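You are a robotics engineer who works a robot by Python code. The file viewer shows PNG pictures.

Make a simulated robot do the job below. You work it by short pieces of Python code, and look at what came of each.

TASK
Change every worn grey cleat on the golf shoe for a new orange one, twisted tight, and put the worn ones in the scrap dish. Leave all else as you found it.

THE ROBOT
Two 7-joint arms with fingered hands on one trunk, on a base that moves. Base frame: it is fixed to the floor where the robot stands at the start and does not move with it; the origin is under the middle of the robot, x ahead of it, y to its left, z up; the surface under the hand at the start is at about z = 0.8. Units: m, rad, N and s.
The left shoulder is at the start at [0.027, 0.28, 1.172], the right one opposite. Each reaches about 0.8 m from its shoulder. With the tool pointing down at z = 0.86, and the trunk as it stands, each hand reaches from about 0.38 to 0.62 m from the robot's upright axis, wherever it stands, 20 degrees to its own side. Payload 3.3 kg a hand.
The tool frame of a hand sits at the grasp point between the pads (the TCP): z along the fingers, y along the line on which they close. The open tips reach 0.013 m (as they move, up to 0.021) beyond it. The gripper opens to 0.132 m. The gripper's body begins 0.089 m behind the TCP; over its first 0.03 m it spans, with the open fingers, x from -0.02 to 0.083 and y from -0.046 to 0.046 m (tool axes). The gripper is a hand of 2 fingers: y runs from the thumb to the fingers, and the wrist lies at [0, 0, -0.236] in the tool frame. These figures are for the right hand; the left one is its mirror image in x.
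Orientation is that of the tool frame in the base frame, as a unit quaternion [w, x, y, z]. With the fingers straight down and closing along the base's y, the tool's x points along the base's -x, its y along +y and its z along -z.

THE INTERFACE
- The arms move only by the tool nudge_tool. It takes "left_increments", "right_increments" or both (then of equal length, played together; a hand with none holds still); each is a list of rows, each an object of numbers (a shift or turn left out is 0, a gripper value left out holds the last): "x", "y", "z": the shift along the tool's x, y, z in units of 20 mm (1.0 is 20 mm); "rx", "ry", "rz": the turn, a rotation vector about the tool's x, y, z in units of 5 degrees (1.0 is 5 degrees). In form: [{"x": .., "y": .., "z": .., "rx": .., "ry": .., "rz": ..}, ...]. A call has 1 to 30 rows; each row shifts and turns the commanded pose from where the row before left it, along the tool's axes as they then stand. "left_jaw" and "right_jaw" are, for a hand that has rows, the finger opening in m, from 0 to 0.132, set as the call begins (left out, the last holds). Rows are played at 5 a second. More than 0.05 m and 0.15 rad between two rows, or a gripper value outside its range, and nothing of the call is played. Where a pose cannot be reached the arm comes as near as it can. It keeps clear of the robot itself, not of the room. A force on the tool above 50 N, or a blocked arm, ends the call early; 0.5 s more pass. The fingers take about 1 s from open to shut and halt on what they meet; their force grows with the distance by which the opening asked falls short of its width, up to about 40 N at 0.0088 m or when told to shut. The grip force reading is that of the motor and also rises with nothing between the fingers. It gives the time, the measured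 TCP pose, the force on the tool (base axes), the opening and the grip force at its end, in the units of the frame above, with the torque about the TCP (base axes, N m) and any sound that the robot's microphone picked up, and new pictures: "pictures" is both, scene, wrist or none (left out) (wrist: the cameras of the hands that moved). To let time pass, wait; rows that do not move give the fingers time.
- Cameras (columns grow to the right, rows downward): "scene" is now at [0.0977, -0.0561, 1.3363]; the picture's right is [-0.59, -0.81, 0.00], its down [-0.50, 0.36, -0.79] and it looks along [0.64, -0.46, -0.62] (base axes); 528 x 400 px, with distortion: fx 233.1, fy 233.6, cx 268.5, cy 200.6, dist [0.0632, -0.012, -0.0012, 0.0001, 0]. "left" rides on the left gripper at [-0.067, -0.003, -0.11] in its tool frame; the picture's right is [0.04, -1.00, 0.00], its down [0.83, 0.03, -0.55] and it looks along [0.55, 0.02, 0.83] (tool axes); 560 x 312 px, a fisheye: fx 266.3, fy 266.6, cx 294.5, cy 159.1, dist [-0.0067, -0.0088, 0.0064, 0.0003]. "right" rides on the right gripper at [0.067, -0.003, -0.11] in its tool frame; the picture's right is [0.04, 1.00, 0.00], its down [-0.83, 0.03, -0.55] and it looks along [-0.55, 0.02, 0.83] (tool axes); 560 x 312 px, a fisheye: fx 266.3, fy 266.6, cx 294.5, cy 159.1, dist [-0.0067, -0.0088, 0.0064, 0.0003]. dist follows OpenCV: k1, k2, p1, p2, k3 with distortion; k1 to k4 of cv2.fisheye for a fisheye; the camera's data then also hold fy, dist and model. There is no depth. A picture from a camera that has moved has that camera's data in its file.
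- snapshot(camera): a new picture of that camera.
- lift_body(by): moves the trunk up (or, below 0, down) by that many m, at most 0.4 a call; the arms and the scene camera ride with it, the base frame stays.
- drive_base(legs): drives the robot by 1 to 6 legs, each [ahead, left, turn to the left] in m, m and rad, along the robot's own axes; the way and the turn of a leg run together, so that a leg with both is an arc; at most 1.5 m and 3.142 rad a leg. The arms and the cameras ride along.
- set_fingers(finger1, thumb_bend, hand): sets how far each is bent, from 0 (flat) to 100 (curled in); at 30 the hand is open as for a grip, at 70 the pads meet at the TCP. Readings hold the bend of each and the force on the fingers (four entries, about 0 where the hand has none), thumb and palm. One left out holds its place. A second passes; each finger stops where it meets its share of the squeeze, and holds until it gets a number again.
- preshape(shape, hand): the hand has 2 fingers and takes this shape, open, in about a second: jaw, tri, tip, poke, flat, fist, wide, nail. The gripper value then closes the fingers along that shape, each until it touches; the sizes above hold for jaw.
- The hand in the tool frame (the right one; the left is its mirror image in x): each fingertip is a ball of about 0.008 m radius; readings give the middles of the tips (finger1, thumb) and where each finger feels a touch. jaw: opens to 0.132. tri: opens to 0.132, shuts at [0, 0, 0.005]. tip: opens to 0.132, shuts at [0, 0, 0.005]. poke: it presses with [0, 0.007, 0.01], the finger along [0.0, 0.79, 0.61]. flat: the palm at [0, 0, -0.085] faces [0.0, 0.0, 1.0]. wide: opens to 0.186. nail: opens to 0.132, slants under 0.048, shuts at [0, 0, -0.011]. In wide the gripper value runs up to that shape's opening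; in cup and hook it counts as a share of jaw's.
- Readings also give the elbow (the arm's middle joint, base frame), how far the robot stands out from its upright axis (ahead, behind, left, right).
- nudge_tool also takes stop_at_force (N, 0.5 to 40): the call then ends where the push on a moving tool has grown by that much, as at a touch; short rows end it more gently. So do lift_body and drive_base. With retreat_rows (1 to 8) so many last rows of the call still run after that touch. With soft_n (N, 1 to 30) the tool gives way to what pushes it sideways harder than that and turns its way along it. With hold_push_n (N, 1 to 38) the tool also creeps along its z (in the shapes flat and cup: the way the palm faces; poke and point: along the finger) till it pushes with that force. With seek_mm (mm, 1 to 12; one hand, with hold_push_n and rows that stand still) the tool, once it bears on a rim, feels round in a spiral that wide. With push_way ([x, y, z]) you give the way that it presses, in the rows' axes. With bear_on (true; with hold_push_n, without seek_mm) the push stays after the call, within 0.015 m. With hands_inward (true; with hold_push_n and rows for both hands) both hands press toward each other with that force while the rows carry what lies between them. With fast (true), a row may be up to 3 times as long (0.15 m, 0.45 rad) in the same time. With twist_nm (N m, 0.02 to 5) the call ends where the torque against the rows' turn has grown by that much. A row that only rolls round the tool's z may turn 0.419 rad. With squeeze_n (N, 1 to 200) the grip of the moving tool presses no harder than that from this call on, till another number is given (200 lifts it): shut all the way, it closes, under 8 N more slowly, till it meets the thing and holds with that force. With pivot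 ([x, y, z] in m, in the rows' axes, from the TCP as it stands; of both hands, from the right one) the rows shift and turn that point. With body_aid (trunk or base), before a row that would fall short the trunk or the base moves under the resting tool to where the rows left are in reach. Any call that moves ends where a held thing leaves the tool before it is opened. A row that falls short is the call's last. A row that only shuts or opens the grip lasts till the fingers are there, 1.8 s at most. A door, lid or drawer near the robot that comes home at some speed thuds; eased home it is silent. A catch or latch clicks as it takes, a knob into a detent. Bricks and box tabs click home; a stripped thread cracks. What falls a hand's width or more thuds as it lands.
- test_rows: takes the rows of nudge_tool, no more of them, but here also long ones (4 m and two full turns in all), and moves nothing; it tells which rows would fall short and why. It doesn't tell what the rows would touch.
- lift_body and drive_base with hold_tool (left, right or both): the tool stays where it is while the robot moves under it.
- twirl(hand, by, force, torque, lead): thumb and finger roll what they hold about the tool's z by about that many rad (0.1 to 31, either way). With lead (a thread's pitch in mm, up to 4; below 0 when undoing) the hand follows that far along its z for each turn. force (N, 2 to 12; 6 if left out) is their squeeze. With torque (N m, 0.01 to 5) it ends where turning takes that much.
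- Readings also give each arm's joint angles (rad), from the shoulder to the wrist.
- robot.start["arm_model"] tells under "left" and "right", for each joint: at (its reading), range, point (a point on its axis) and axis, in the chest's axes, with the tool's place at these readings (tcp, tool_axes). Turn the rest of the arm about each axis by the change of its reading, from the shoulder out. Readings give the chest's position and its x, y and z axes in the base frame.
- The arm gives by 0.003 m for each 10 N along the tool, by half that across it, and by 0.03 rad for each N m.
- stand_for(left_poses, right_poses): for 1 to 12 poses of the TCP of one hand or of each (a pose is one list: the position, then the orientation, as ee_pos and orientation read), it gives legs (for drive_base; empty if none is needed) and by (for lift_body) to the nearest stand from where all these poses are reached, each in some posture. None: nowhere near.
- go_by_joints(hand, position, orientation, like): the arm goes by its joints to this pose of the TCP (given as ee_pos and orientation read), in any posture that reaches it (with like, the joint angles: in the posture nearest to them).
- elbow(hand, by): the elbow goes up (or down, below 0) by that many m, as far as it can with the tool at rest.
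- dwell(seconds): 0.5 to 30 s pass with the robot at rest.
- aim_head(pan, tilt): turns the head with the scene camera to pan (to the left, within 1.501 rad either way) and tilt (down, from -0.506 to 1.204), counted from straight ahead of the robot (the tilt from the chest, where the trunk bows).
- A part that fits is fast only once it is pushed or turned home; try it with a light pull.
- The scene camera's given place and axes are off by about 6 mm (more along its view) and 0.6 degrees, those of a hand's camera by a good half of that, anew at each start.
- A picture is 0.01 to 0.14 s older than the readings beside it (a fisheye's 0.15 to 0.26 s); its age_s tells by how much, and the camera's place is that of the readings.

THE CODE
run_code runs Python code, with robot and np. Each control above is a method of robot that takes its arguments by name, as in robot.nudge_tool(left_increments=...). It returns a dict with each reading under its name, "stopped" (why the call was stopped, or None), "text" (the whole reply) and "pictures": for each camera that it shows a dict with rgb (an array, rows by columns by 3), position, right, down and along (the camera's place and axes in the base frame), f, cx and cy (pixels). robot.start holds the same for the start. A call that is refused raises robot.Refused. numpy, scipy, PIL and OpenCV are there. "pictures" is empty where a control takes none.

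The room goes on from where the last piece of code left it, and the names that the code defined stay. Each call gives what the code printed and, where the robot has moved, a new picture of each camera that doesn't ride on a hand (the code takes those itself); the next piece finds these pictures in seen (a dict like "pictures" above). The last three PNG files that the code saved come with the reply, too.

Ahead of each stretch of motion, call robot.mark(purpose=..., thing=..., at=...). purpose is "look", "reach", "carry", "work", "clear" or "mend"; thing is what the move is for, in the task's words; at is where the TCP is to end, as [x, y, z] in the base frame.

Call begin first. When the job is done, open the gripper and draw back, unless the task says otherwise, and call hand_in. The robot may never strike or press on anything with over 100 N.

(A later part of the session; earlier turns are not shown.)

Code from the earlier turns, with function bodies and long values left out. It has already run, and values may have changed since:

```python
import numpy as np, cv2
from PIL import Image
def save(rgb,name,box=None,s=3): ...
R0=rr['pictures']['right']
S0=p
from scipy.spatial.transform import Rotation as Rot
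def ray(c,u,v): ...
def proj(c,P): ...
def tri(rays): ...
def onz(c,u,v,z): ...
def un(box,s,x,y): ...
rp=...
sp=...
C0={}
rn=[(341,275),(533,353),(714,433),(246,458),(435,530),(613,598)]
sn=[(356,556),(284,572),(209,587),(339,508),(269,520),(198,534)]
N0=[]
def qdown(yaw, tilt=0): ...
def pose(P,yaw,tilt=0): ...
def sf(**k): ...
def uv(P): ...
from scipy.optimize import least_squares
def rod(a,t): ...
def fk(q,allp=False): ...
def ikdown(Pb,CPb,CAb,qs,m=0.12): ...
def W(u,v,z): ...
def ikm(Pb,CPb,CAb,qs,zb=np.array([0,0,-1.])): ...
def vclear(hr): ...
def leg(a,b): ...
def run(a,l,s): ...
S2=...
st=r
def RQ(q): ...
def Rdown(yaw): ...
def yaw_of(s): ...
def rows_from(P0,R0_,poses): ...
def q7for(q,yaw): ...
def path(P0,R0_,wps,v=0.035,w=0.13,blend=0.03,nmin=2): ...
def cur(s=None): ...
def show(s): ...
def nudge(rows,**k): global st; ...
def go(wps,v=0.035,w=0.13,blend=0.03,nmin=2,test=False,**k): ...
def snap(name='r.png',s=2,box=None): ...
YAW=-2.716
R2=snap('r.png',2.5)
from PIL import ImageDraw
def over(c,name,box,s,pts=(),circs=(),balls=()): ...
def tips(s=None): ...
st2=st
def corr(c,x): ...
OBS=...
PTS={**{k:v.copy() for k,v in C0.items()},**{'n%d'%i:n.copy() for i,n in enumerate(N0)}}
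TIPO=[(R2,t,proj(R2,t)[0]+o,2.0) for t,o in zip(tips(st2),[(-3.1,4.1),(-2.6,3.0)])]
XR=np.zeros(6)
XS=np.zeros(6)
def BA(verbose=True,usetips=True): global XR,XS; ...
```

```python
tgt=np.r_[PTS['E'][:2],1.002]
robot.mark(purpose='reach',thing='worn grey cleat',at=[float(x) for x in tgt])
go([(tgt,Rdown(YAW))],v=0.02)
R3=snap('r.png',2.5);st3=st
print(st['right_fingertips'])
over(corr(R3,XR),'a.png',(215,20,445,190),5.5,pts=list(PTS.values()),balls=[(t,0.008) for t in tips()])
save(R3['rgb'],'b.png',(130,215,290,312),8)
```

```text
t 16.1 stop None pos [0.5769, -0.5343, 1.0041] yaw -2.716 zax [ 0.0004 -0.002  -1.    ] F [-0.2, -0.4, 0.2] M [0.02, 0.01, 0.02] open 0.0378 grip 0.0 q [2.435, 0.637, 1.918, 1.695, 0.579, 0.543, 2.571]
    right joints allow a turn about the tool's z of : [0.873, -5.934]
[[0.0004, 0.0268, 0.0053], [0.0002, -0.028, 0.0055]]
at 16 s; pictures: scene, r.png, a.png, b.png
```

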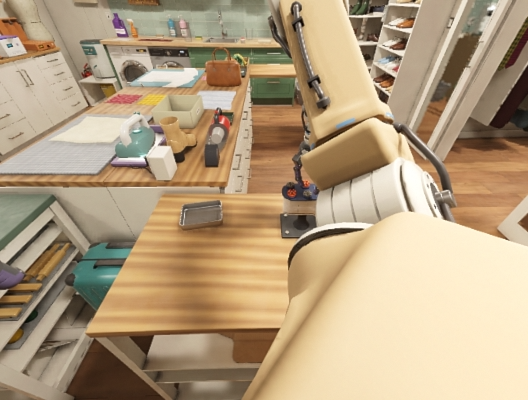

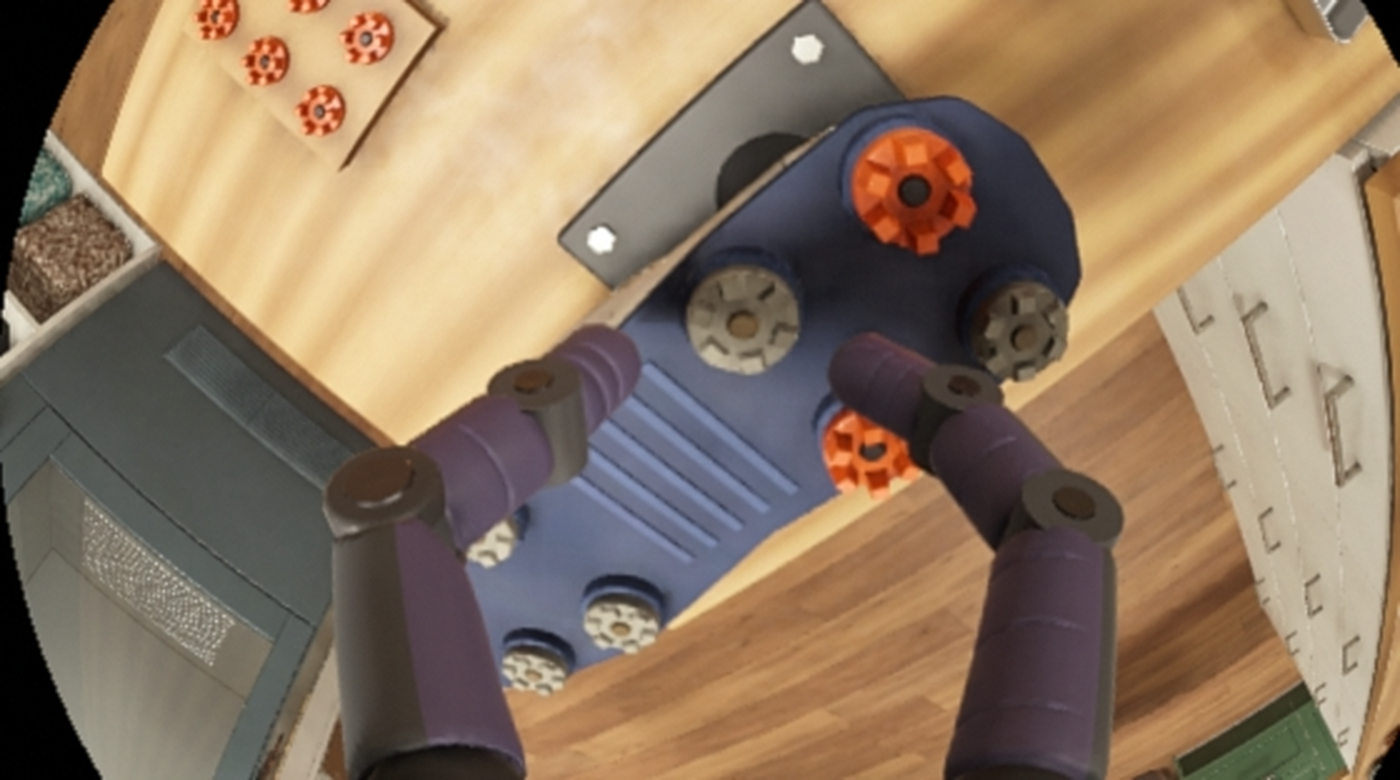

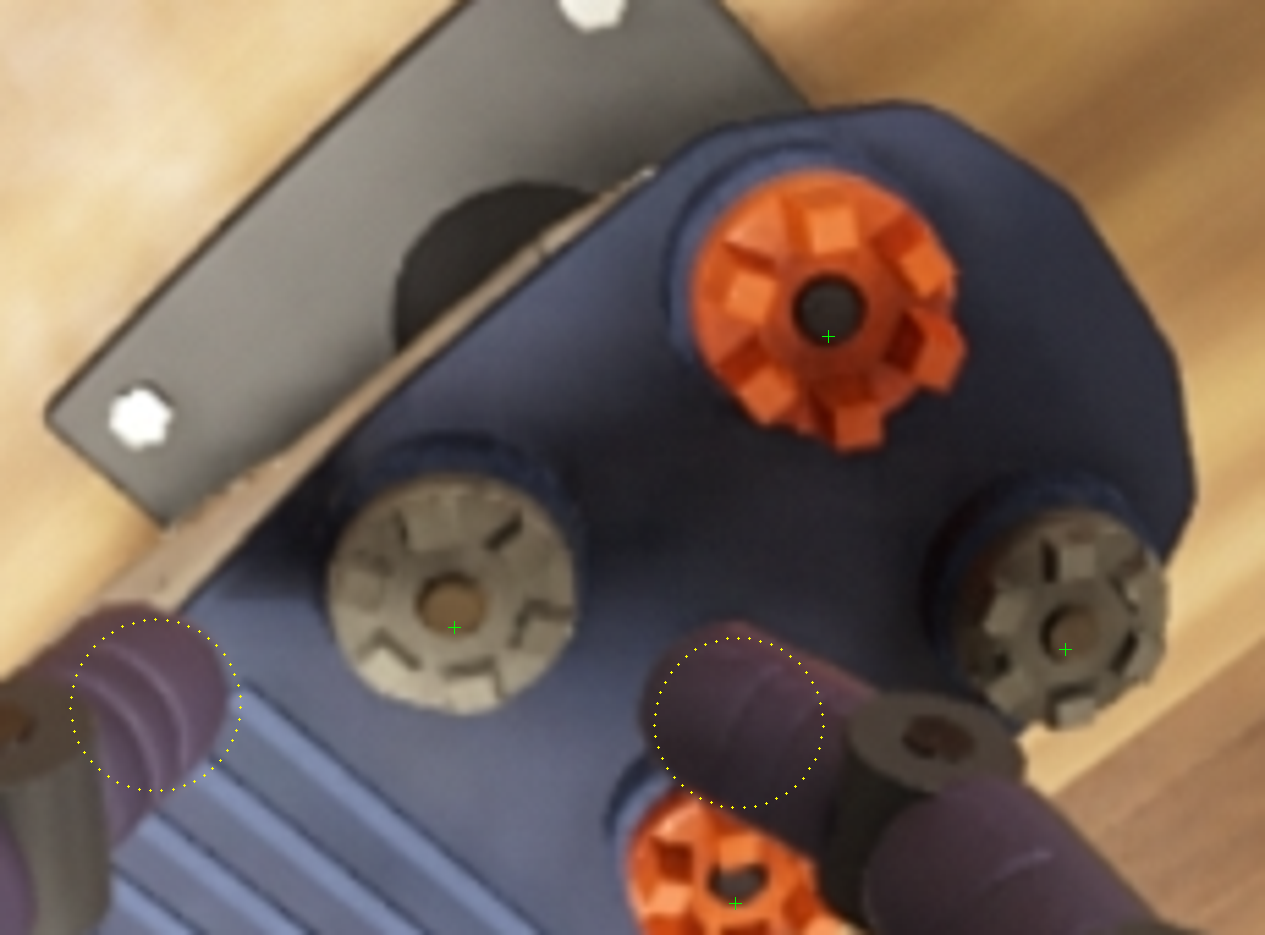

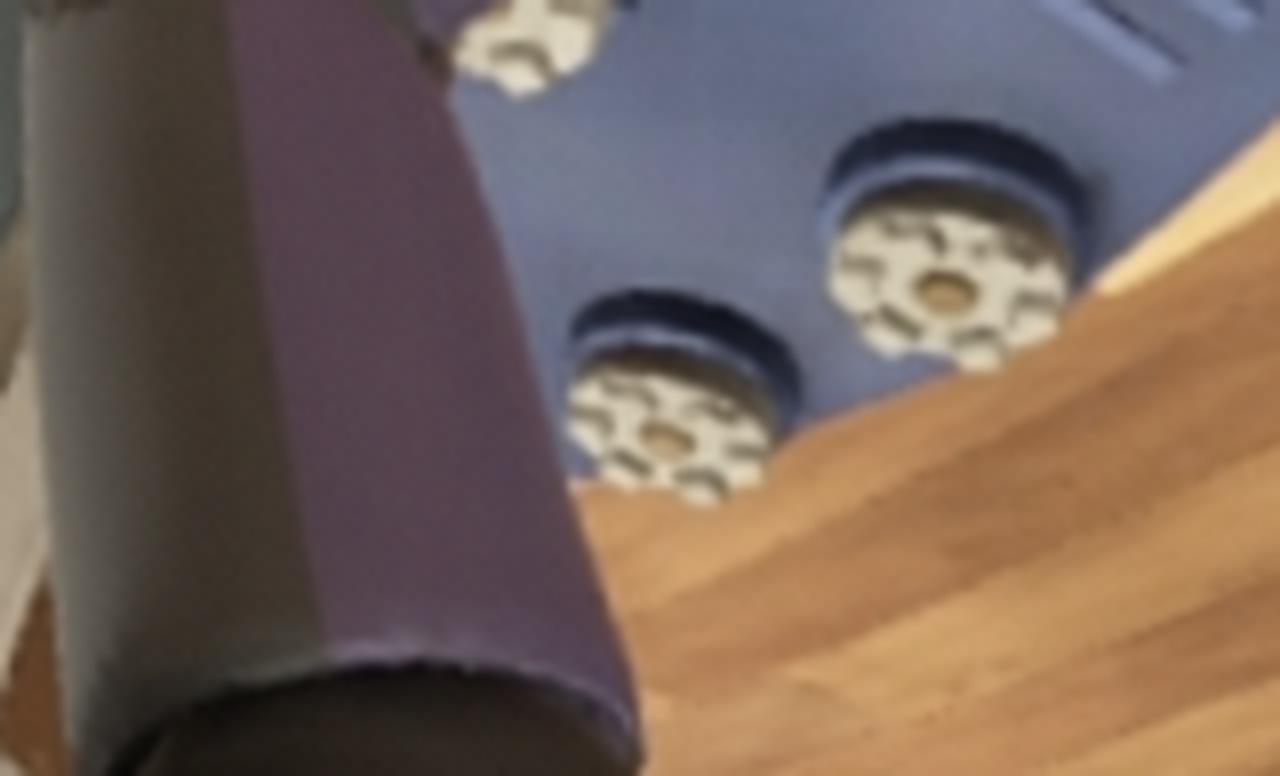

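```python
def rel(c,s):
    P,Rc=cur(s);return Rc.inv().apply(c['position']-P),Rc.inv().apply(c['along']),Rc.inv().apply(c['right'])
print(rel(R0,robot.start));print(rel(R2,st2));print(rel(R3,st3))
rs=robot.snapshot(camera='right');R3b=rs['pictures']['right'];print(rs['text'],rs['taken'])
print(rel(R3b,st3),R3b['position'],R3['position'],R3['age_s'],R3b['age_s'])
CT,CAl,CRt=rel(R0,robot.start)
RCT=np.stack([CRt,np.cross(CAl,CRt),CAl],1)
def toolpose(c):
    Rm=np.stack([c['right'],c['down'],c['along']],1);Rt=Rot.from_matrix(Rm@RCT.T)
    return np.array(c['position'])-Rt.apply(CT),Rt
print(toolpose(R2)[0],toolpose(R3)[0],toolpose(R3b)[0])
def tipsc(c,s=None):
    s=s or st;P,Rc=toolpose(c);return [P+Rc.apply(t) for t in s['right_fingertips']]
over(corr(R3b,XR),'a.png',(215,20,445,190),5.5,pts=list(PTS.values()),balls=[(t,0.008) for t in tipsc(R3b)])
```

```text
(array([ 0.0664, -0.0011, -0.1097]), array([-0.5529,  0.0231,  0.8329]), array([ 0.0408,  0.9992, -0.0007]))
(array([ 0.0678, -0.0045, -0.1109]), array([-0.552 ,  0.0225,  0.8335]), array([ 0.04  ,  0.9993, -0.0006]))
(array([ 0.0691, -0.0049, -0.1104]), array([-0.5532,  0.0224,  0.8328]), array([0.041 , 0.9992, 0.0003]))
taken 
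(array([ 0.0691, -0.0049, -0.1104]), array([-0.5532,  0.0224,  0.8328]), array([0.041 , 0.9992, 0.0003])) [ 0.6378 -0.5011  1.1145] [ 0.6378 -0.5011  1.1145] 0.201 0.201
[ 0.5729 -0.5319  1.0475] [ 0.5777 -0.5296  1.0049] [ 0.5777 -0.5296  1.0049]
at 16 s; pictures: a.png
```

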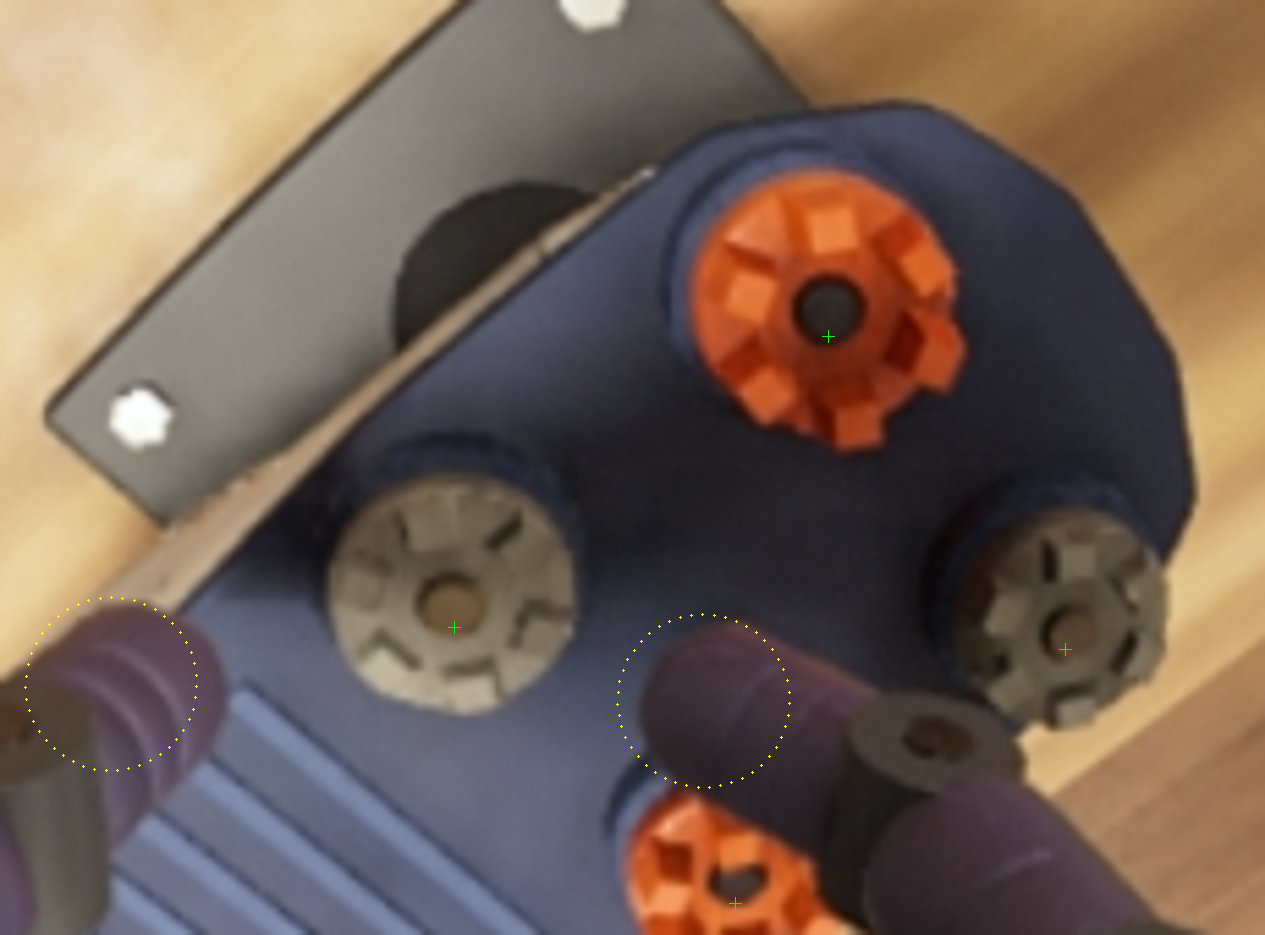

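```python
CT=np.array([0.067,-0.003,-0.11])
al=np.mean([rel(c,s)[1] for c,s in((R0,robot.start),(R2,st2),(R3,st3))],0);rt=np.mean([rel(c,s)[2] for c,s in((R0,robot.start),(R2,st2),(R3,st3))],0)
al/=np.linalg.norm(al);rt-=al*(rt@al);rt/=np.linalg.norm(rt);RCT=np.stack([rt,np.cross(al,rt),al],1)
def camat(c,P,Rt):
    d=dict(c);d['position']=np.array(P)+Rt.apply(CT);d['right'],d['down'],d['along']=(Rt.as_matrix()@RCT).T;return d
TOOLCAM=camat(R0,np.zeros(3),Rot.identity())
def fuse(c,s,cmd=None):
    P1,R1_=toolpose(c);P2,R2_=cur(s);Ps=[P1,P2]+([cmd] if cmd is not None else [])
    return camat(c,np.mean(Ps,0),Rot.concatenate([R1_,R2_]).mean())
F0=fuse(R0,robot.start);F2=fuse(R2,st2,C0['E']+[0,0,0.07]);F3=fuse(R3,st3,C0['E']+[0,0,0.07]+(tgt-cur(st2)[0]))
OBS=[((F0 if o[0] is R0 else F2 if o[0] is R2 else o[0]),)+tuple(o[1:]) for o in OBS]
for k,q in {'E':(452,606),'F':(1072,633),'o3':(829,311),'o2':(738,880)}.items(): OBS.append((F3,'r',k,un((215,20),5.5,*q),0.3 if k!='o2' else 0.8))
for k,q in {'C':(947,294),'B':(667,440)}.items(): OBS.append((F3,'r',k,un((130,215),8,*q),0.4))
for k,q in {'n0':(320,111),'n1':(265,62),'n2':(216,18),'n3':(366,39)}.items(): OBS.append((F3,'r',k,un((0,0),2.5,*q),0.6))
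TIPO=[(TOOLCAM,np.array([0.0002,-0.028,0.0053]),np.array([240.1,145.4]),1.0),(TOOLCAM,np.array([0.0002,0.027,0.0053]),np.array([347.1,149.1]),1.0)]
print([q-proj(c,t)[0] for c,t,q,s in TIPO])
PSIG=0.0007
def BA(verbose=True,usetips=True):
    global XR,XS,CAMS
    names=sorted({o[2] for o in OBS});cams=[]
    for o in OBS:
        if not any(o[0] is c for c in cams): cams.append(o[0])
    ci=[next(i for i,c in enumerate(cams) if c is o[0]) for o in OBS];kind={i:o[1] for i,o in zip(ci,OBS)}
    nc=len(cams);grp=[[j for j in range(len(OBS)) if ci[j]==i] for i in range(nc)]
    pi=np.array([names.index(o[2]) for o in OBS]);uvs=np.array([o[3] for o in OBS]);sg=np.array([o[4] for o in OBS])
    def f(x):
        xr,xs=x[:6],x[6:12];xc=x[12:12+6*nc].reshape(-1,6);P=x[12+6*nc:].reshape(-1,3)
        e=np.zeros((len(OBS),2))
        for i,c in enumerate(cams): e[grp[i]]=proj(corr(c,(xr if kind[i]=='r' else xs)+xc[i]),P[pi[grp[i]]])-uvs[grp[i]]
        res=[(e/sg[:,None]).ravel()]
        if usetips: res+=[(proj(corr(c,xr),t)[0]-q)/s for c,t,q,s in TIPO]
        res+=[xr/([0.002]*3+[0.005]*3),xs/([0.005]*3+[0.008]*3),(xc/([PSIG]*3+[0.001]*3)).ravel()]
        zs=[P[names.index(k)][2] for k in 'ABCDEF' if k in names];res.append((np.array(zs)-np.mean(zs))/0.0004)
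        zs=[P[j][2] for j,k in enumerate(names) if k[0]=='n'];res.append((np.array(zs)-np.mean(zs))/0.0003)
        return np.concatenate(res)
    x0=np.r_[XR,XS,np.zeros(6*nc),np.concatenate([PTS[n] for n in names])]
    s=least_squares(f,x0,x_scale=0.001,max_nfev=8);XR,XS=s.x[:6],s.x[6:12]
    CAMS=[corr(c,(XR if kind[i]=='r' else XS)+s.x[12+6*i:18+6*i]) for i,c in enumerate(cams)]
    cov=np.linalg.inv(s.jac.T@s.jac);sd=np.sqrt(np.diag(cov))
    print('XR',XR,sd[:6]);print('XS',XS,'rms',np.sqrt(np.mean(s.fun[:2*len(OBS)]**2)))
    for j,n in enumerate(names):
        PTS[n]=s.x[12+6*nc+3*j:15+6*nc+3*j]
        if verbose: print(n,PTS[n],uv(PTS[n]),sd[12+6*nc+3*j:15+6*nc+3*j])
    bad=[(OBS[i][2],ci[i],np.round(s.fun[2*i:2*i+2],1)) for i in range(len(OBS)) if np.abs(s.fun[2*i:2*i+2]).max()>2.2];print(bad)
    print(s.x[12:12+6*nc].reshape(-1,6)[:,:3])
BA(usetips=False,verbose=False);print(PTS['E'],[q-proj(corr(c,XR),t)[0] for c,t,q,s in TIPO])
BA();print([q-proj(corr(c,XR),t)[0] for c,t,q,s in TIPO])
c3=CAMS[-1]
over(c3,'a.png',(190,220,280,290),12,circs=[(PTS[k]+[0,0,dz],r_) for k in 'BC' for dz,r_ in((-0.002,0.013),(-0.006,0.013),(-0.006,0.015),(-0.011,0.015))])
```

```text
[array([0.4539, 4.168 ]), array([-0.8693,  4.0886])]
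XR [-0.     -0.0005 -0.0004 -0.0011  0.      0.0023] [0.001  0.0015 0.0017 0.0024 0.0029 0.0038]
XS [-0.001  -0.002   0.0035  0.0009  0.0002 -0.0073] rms 0.3008918324438754
[]
[[-0.0001  0.     -0.0003]
 [-0.0002 -0.0002  0.0001]
 [ 0.     -0.0006 -0.0004]
 [ 0.0002  0.0002 -0.    ]
 [ 0.0001  0.0005  0.0006]]
[ 0.5754 -0.5362  0.979 ] [array([0.3002, 3.2986]), array([-0.7333,  3.487 ])]
XR [-0.     -0.0022 -0.0004 -0.0023  0.0012  0.0012] [0.0005 0.0005 0.0011 0.0022 0.0023 0.0034]
XS [-0.001  -0.0008  0.0019 -0.     -0.0011 -0.0076] rms 0.30572461781329513
A [ 0.3798 -0.4909  0.9773] [ 0.528  -0.3262  0.9773] [0.0008 0.0008 0.0013]
B [ 0.4086 -0.5311  0.9773] [ 0.5691 -0.3537  0.9773] [0.0008 0.0006 0.0012]
C [ 0.4563 -0.5507  0.9774] [ 0.6207 -0.3554  0.9774] [0.0008 0.0006 0.0012]
D [ 0.4771 -0.4946  0.9773] [ 0.6204 -0.2955  0.9773] [0.0008 0.0007 0.0013]
E [ 0.5761 -0.536   0.9771] [ 0.7277 -0.2995  0.9771] [0.0006 0.0006 0.0012]
F [ 0.6055 -0.5988  0.9772] [ 0.7773 -0.3479  0.9772] [0.0007 0.0008 0.0012]
n0 [ 0.5234 -0.3337  0.8201] [ 0.6073 -0.1286  0.8201] [0.0009 0.001  0.0018]
n1 [ 0.5385 -0.2916  0.8201] [ 0.6066 -0.0839  0.8201] [0.001  0.0012 0.0018]
n2 [ 0.5537 -0.2493  0.8201] [ 0.606  -0.0389  0.8201] [0.0013 0.0014 0.0018]
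n3 [ 0.5656 -0.3491  0.8201] [ 0.6522 -0.1283  0.8201] [0.0009 0.001  0.0018]
n4 [ 0.5812 -0.307   0.8201] [ 0.652  -0.0833  0.8201] [0.0014 0.0013 0.0019]
n5 [ 0.5961 -0.2646  0.8201] [ 0.651  -0.0383  0.8201] [0.0015 0.0014 0.0019]
o1 [ 0.4269 -0.4783  0.9793] [ 0.5677 -0.2979  0.9793] [0.0012 0.0009 0.0029]
o2 [ 0.5597 -0.5825  0.9782] [ 0.7286 -0.3488  0.9782] [0.0008 0.0008 0.0014]
o3 [ 0.622  -0.5532  0.9782] [ 0.7767 -0.2995  0.9782] [0.0007 0.0008 0.0015]
[]
[[-0.      0.0003 -0.0003]
 [-0.0002 -0.0002  0.    ]
 [ 0.     -0.0005 -0.0003]
 [ 0.0001  0.0002  0.    ]
 [ 0.0001  0.0005  0.0008]]
[array([0.5831, 0.2505]), array([-0.5003,  0.3384])]
at 16 s; pictures: a.png
```

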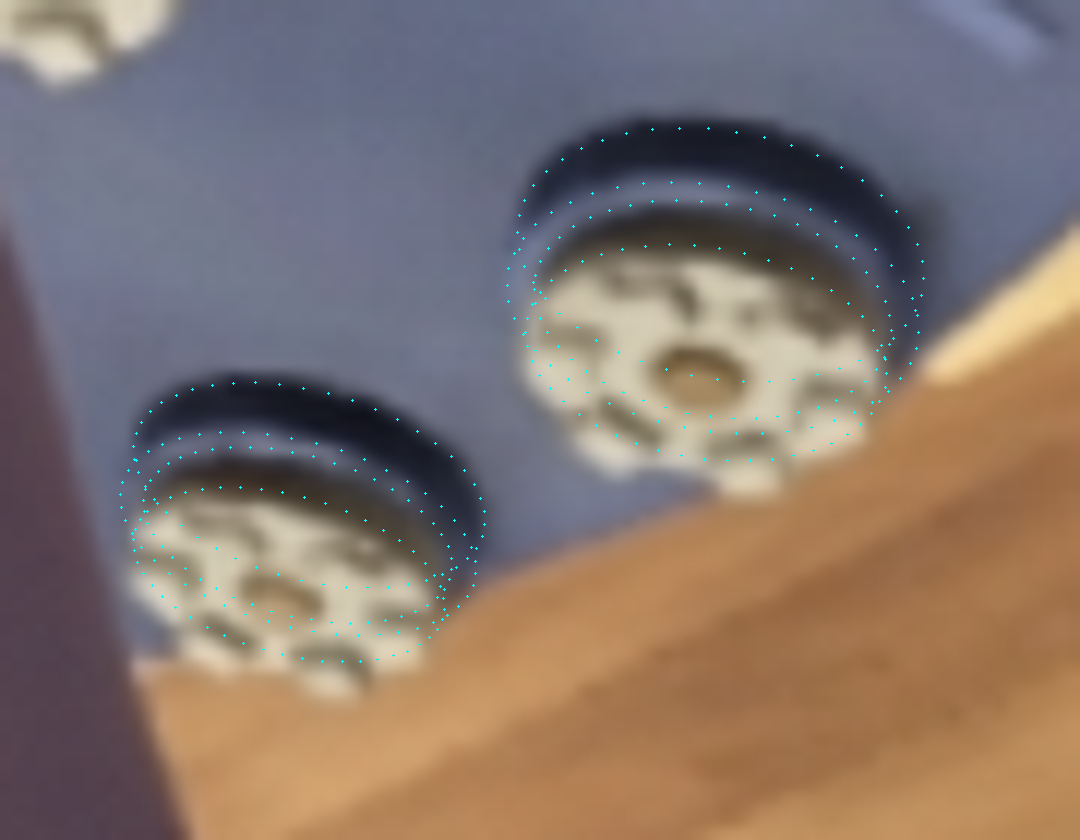

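```python
def truepose(cc):
    TC=corr(TOOLCAM,XR);Rm=np.stack([cc['right'],cc['down'],cc['along']],1);Rt=Rot.from_matrix(Rm@np.stack([TC['right'],TC['down'],TC['along']],1).T)
    return cc['position']-Rt.apply(TC['position']),Rt
Pt,Rt=truepose(CAMS[-1]);print(Pt,Rt.apply([0,0,1]))
goal=np.r_[PTS['E'][:2],0.9822]
def delta(d,n=3,rz=0,**k):
    """shift by d (base axes) from the commanded pose, in n rows"""
    P,Rc=cur();return nudge(rows_from(P,Rc,[(P+np.array(d)*(i+1)/n,Rc*Rot.from_rotvec([0,0,rz*(i+1)/n])) for i in range(n)]),**k)
def fing():
    print({k[6:]:v for k,v in st.items() if k.startswith('right_') and ('finger' in k or 'touch' in k or 'bend' in k)})
robot.mark(purpose='reach',thing='worn grey cleat',at=[float(x) for x in goal])
print(goal-Pt)
delta(goal-Pt,3,stop_at_force=4)
R4=snap('r.png',2.5);st4=st
over(corr(TOOLCAM|{'rgb':R4['rgb']},XR),'a.png',(215,80,385,200),7,pts=[np.array([0,0,0.005])],balls=[(np.array(t),0.008) for t in st['right_fingertips']])
```

```text
[ 0.5766 -0.5344  1.0033] [ 0.     -0.0017 -1.    ]
[-0.0004 -0.0015 -0.0211]
t 17.3 stop None pos [0.5766, -0.5362, 0.9836] yaw -2.716 zax [ 0.0004 -0.002  -1.    ] F [0.9, -0.2, -0.3] M [-0.01, 0.01, 0.01] open 0.0378 grip 0.1 q [2.388, 0.679, 1.965, 1.674, 0.564, 0.504, 2.573]
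    right joints allow a turn about the tool's z of : [0.873, -5.934]
at 17 s; pictures: scene, r.png, a.png
```

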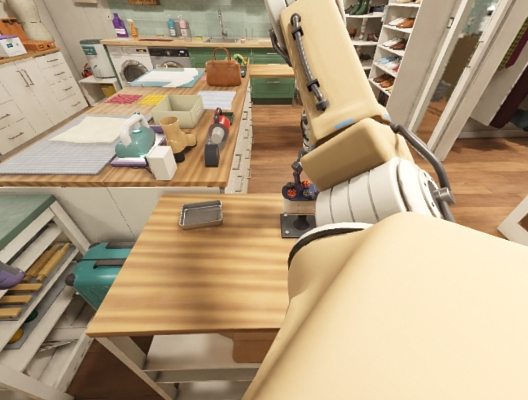

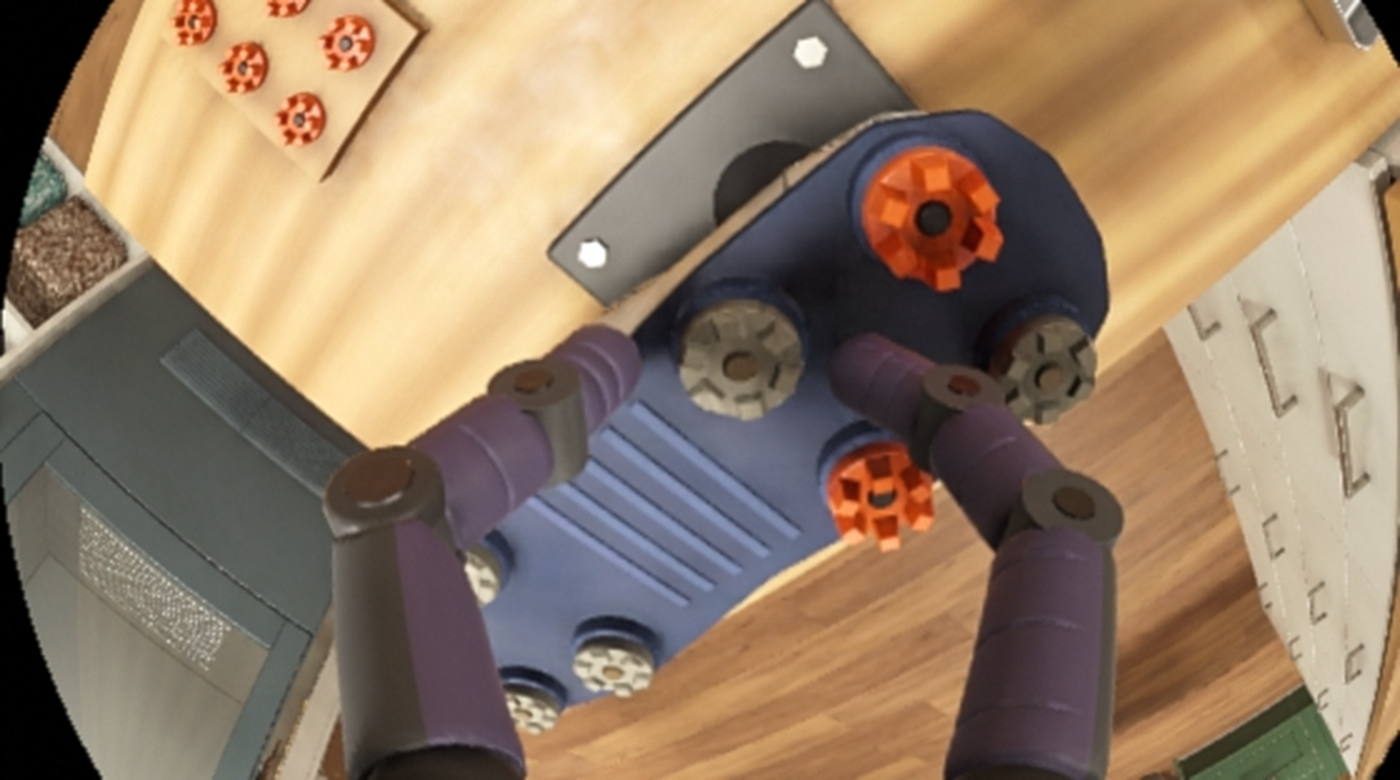

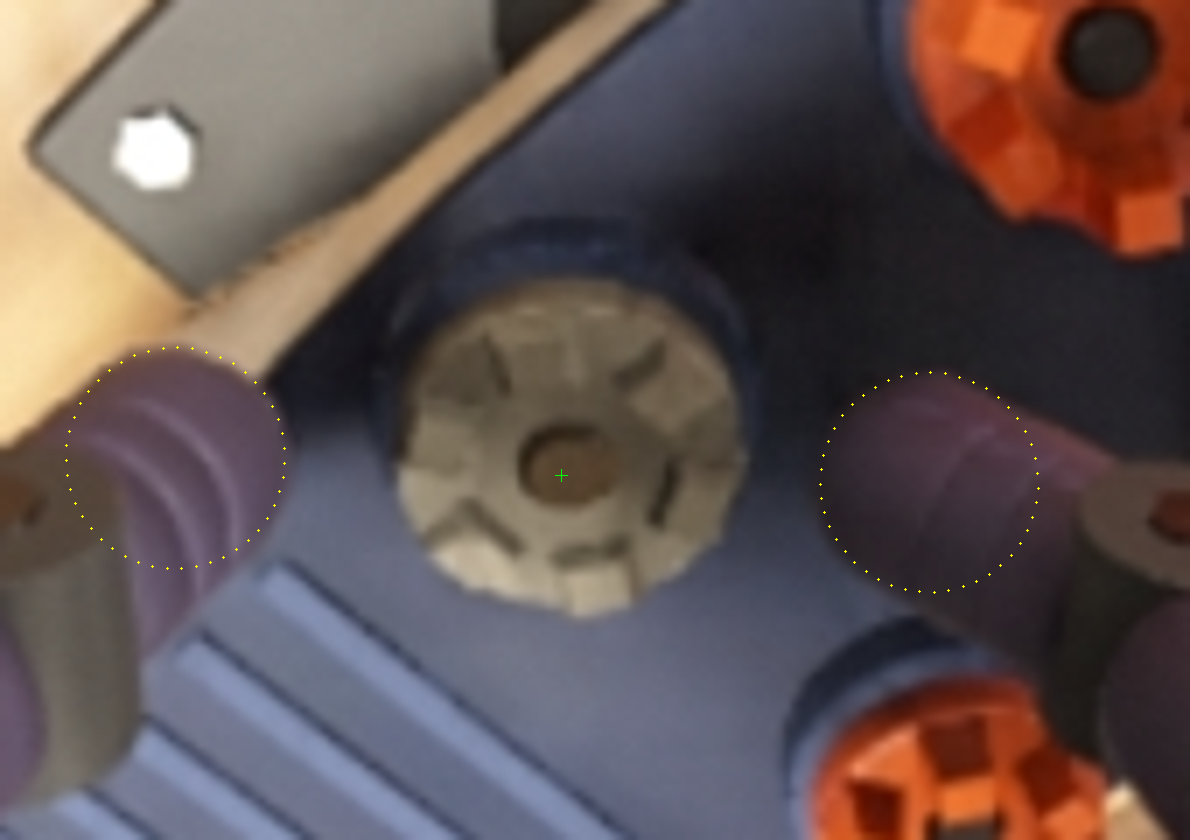

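```python
robot.mark(purpose='work',thing='worn grey cleat',at=[0.5761,-0.536,0.9825])
nudge([{'y':0.04,'z':0.035},{},{}],right_jaw=0.0,squeeze_n=20);fing()
R5=snap('r.png',2.5);st5=st
def tv(c,name='a.png',box=(215,80,385,200),s=7,pts=(np.array([0,0,0.005]),),circs=()):
    over(corr(TOOLCAM|{'rgb':c['rgb']},XR),name,box,s,pts=pts,circs=circs,balls=[(np.array(t),0.008) for t in st['right_fingertips']])
tv(R5)
```

```text
t 18.4 stop None pos [0.5765, -0.5369, 0.9814] yaw -2.716 zax [ 0.0004 -0.002  -1.    ] F [-0.2, 0.3, 0.6] M [-0.05, -0.03, 0.02] open 0.0233 grip 19.8 q [2.384, 0.682, 1.969, 1.67, 0.562, 0.504, 2.574]
    left_mean force : [-0.26, 0.16, 0.06]
    right_mean force : [0.17, 0.13, 0.18]
    right_touch : [[-0.0001, 0.0131, 0.0069], [0.0002, -0.0113, 0.0048]]
    right joints allow a turn about the tool's z of : [0.873, -5.934]
{'bend': [64.0, 63.0], 'finger forces': [6.1, 0.0, 0.0, 0.1, 6.3, 0.0], 'fingertips': [[0.0004, 0.0192, 0.0049], [0.0002, -0.0193, 0.0044]], 'touch': [[-0.0001, 0.0131, 0.0069], [0.0002, -0.0113, 0.0048]]}
at 18 s; pictures: scene, r.png, a.png
```

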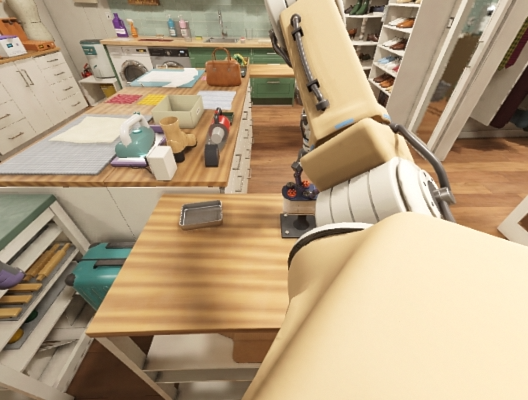

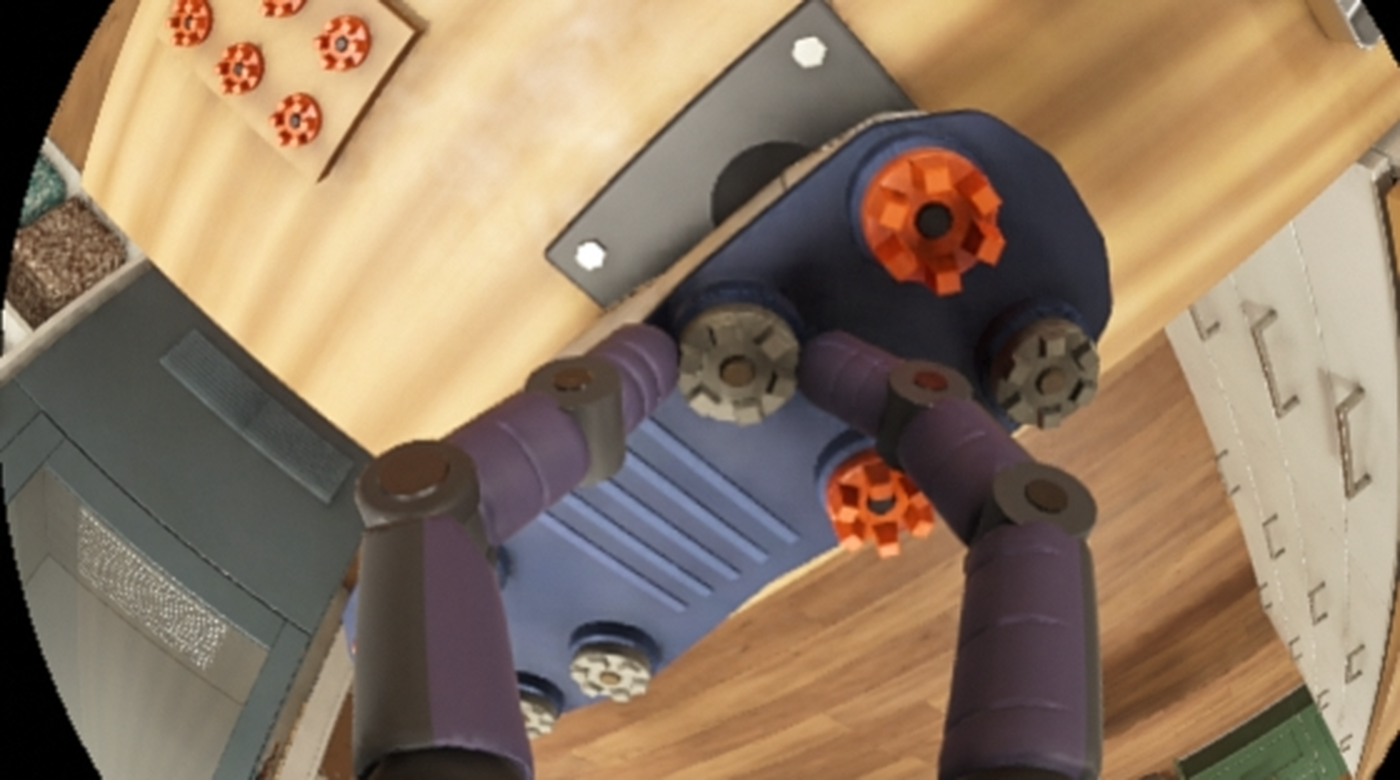

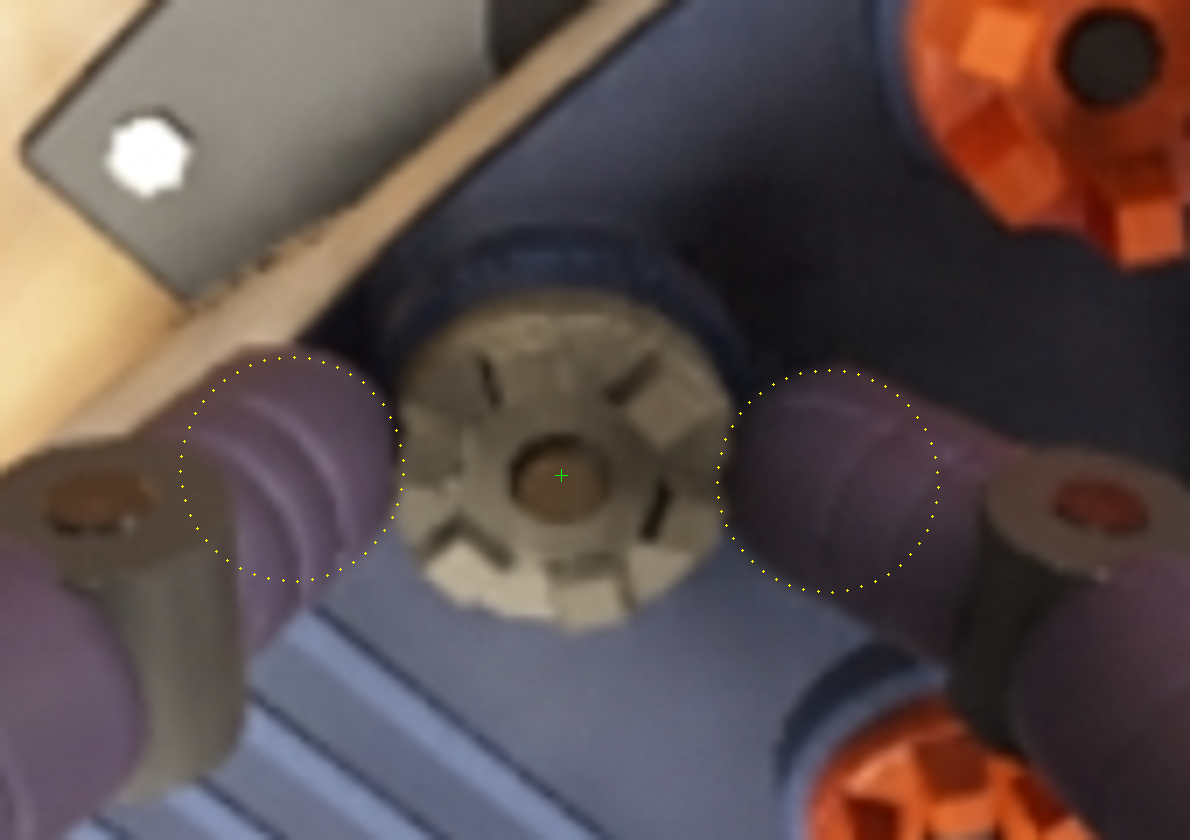

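```python
nudge([{'rz':-1}]*5,squeeze_n=30,twist_nm=0.8);fing()
R6=snap('r.png',2.5);tv(R6)
```

```text
t 19.8 stop None pos [0.5759, -0.5362, 0.984] yaw -2.286 zax [-0.0003 -0.0089 -1.    ] F [-5.2, -1.7, 2.3] M [-0.18, -0.02, -0.3] open 0.0215 grip 30.1 q [2.318, 0.658, 1.923, 1.669, 0.674, 0.473, 2.192]
    right_touch : [[0.0036, 0.0147, 0.0107], [-0.0003, -0.0105, 0.0048]]
    right joints allow a turn about the tool's z of : [1.222, -5.411]
{'bend': [65.0, 64.0], 'finger forces': [24.6, 0.0, 0.0, 0.0, 26.0, 0.0], 'fingertips': [[0.0, 0.0171, 0.0056], [-0.0001, -0.0157, 0.0026]], 'touch': [[0.0036, 0.0147, 0.0107], [-0.0003, -0.0105, 0.0048]]}
at 20 s; pictures: scene, r.png, a.png
```

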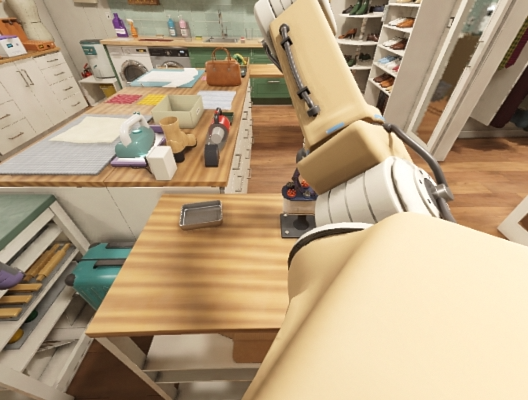

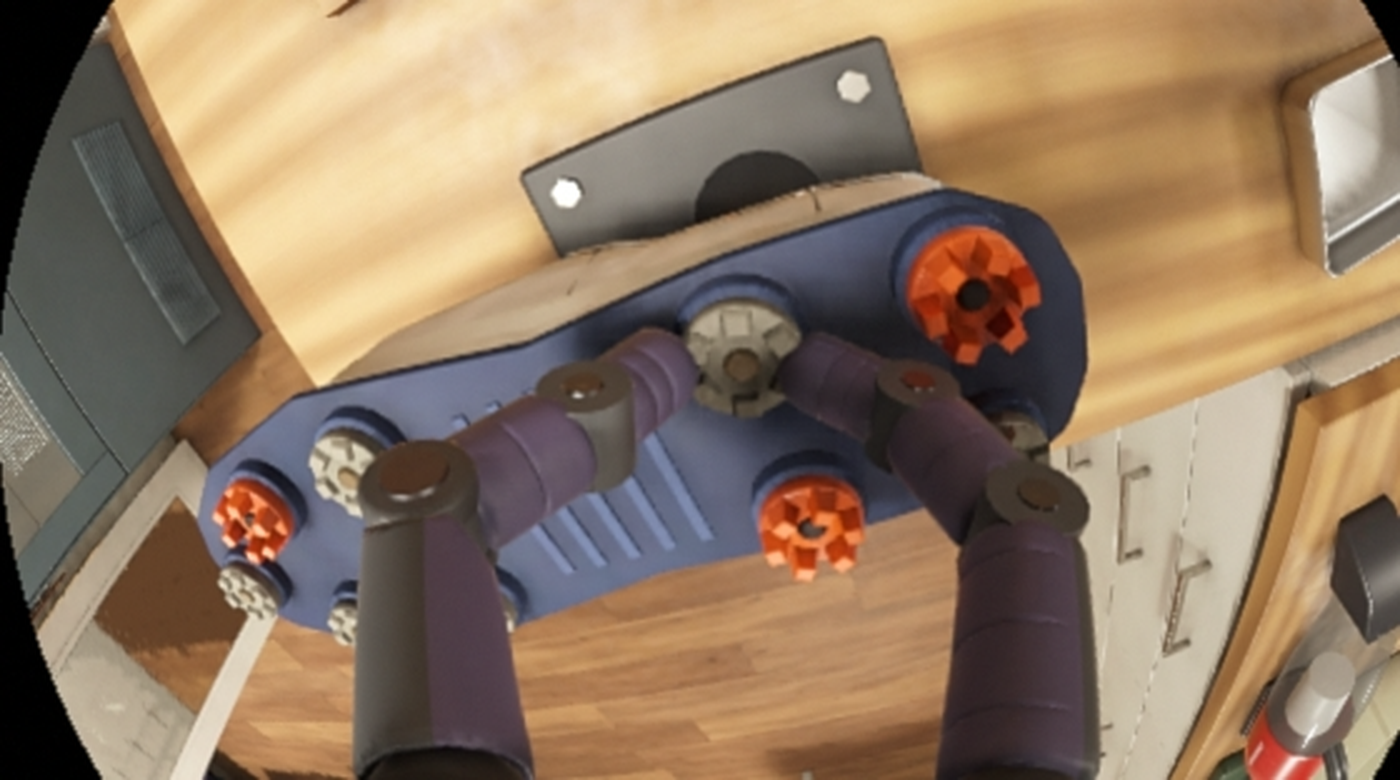

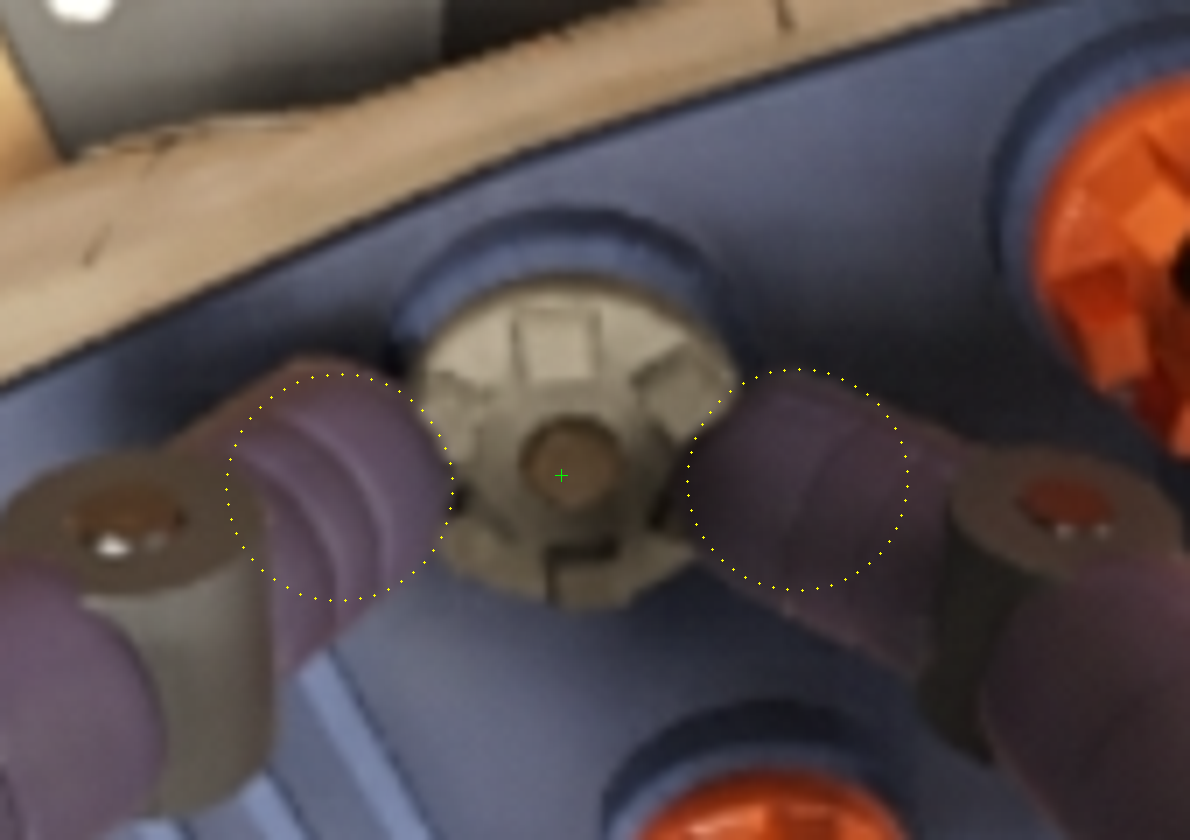

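```python
nudge([{'rz':-1.5,'z':0.012}]*4,twist_nm=0.4);fing()
R7=snap('r.png',2.5);tv(R7)
```

```text
t 21.0 stop None pos [0.5756, -0.5449, 0.9835] yaw -1.759 zax [-0.0085 -0.0148 -0.9999] F [-5.7, -17.6, 2.6] M [-0.22, 0.02, -0.17] open 0.0203 grip 30.1 q [2.232, 0.639, 1.876, 1.639, 0.803, 0.44, 1.733]
    right_touch : [[0.0041, 0.0137, 0.0099], [0.002, -0.0106, 0.0052]]
    right joints allow a turn about the tool's z of : [1.745, -4.887]
{'bend': [66.0, 64.0], 'finger forces': [27.2, 0.0, 0.0, 0.1, 25.7, 0.0], 'fingertips': [[0.0009, 0.0156, 0.003], [-0.0006, -0.0156, 0.0031]], 'touch': [[0.0041, 0.0137, 0.0099], [0.002, -0.0106, 0.0052]]}
at 21 s; pictures: scene, r.png, a.png
```

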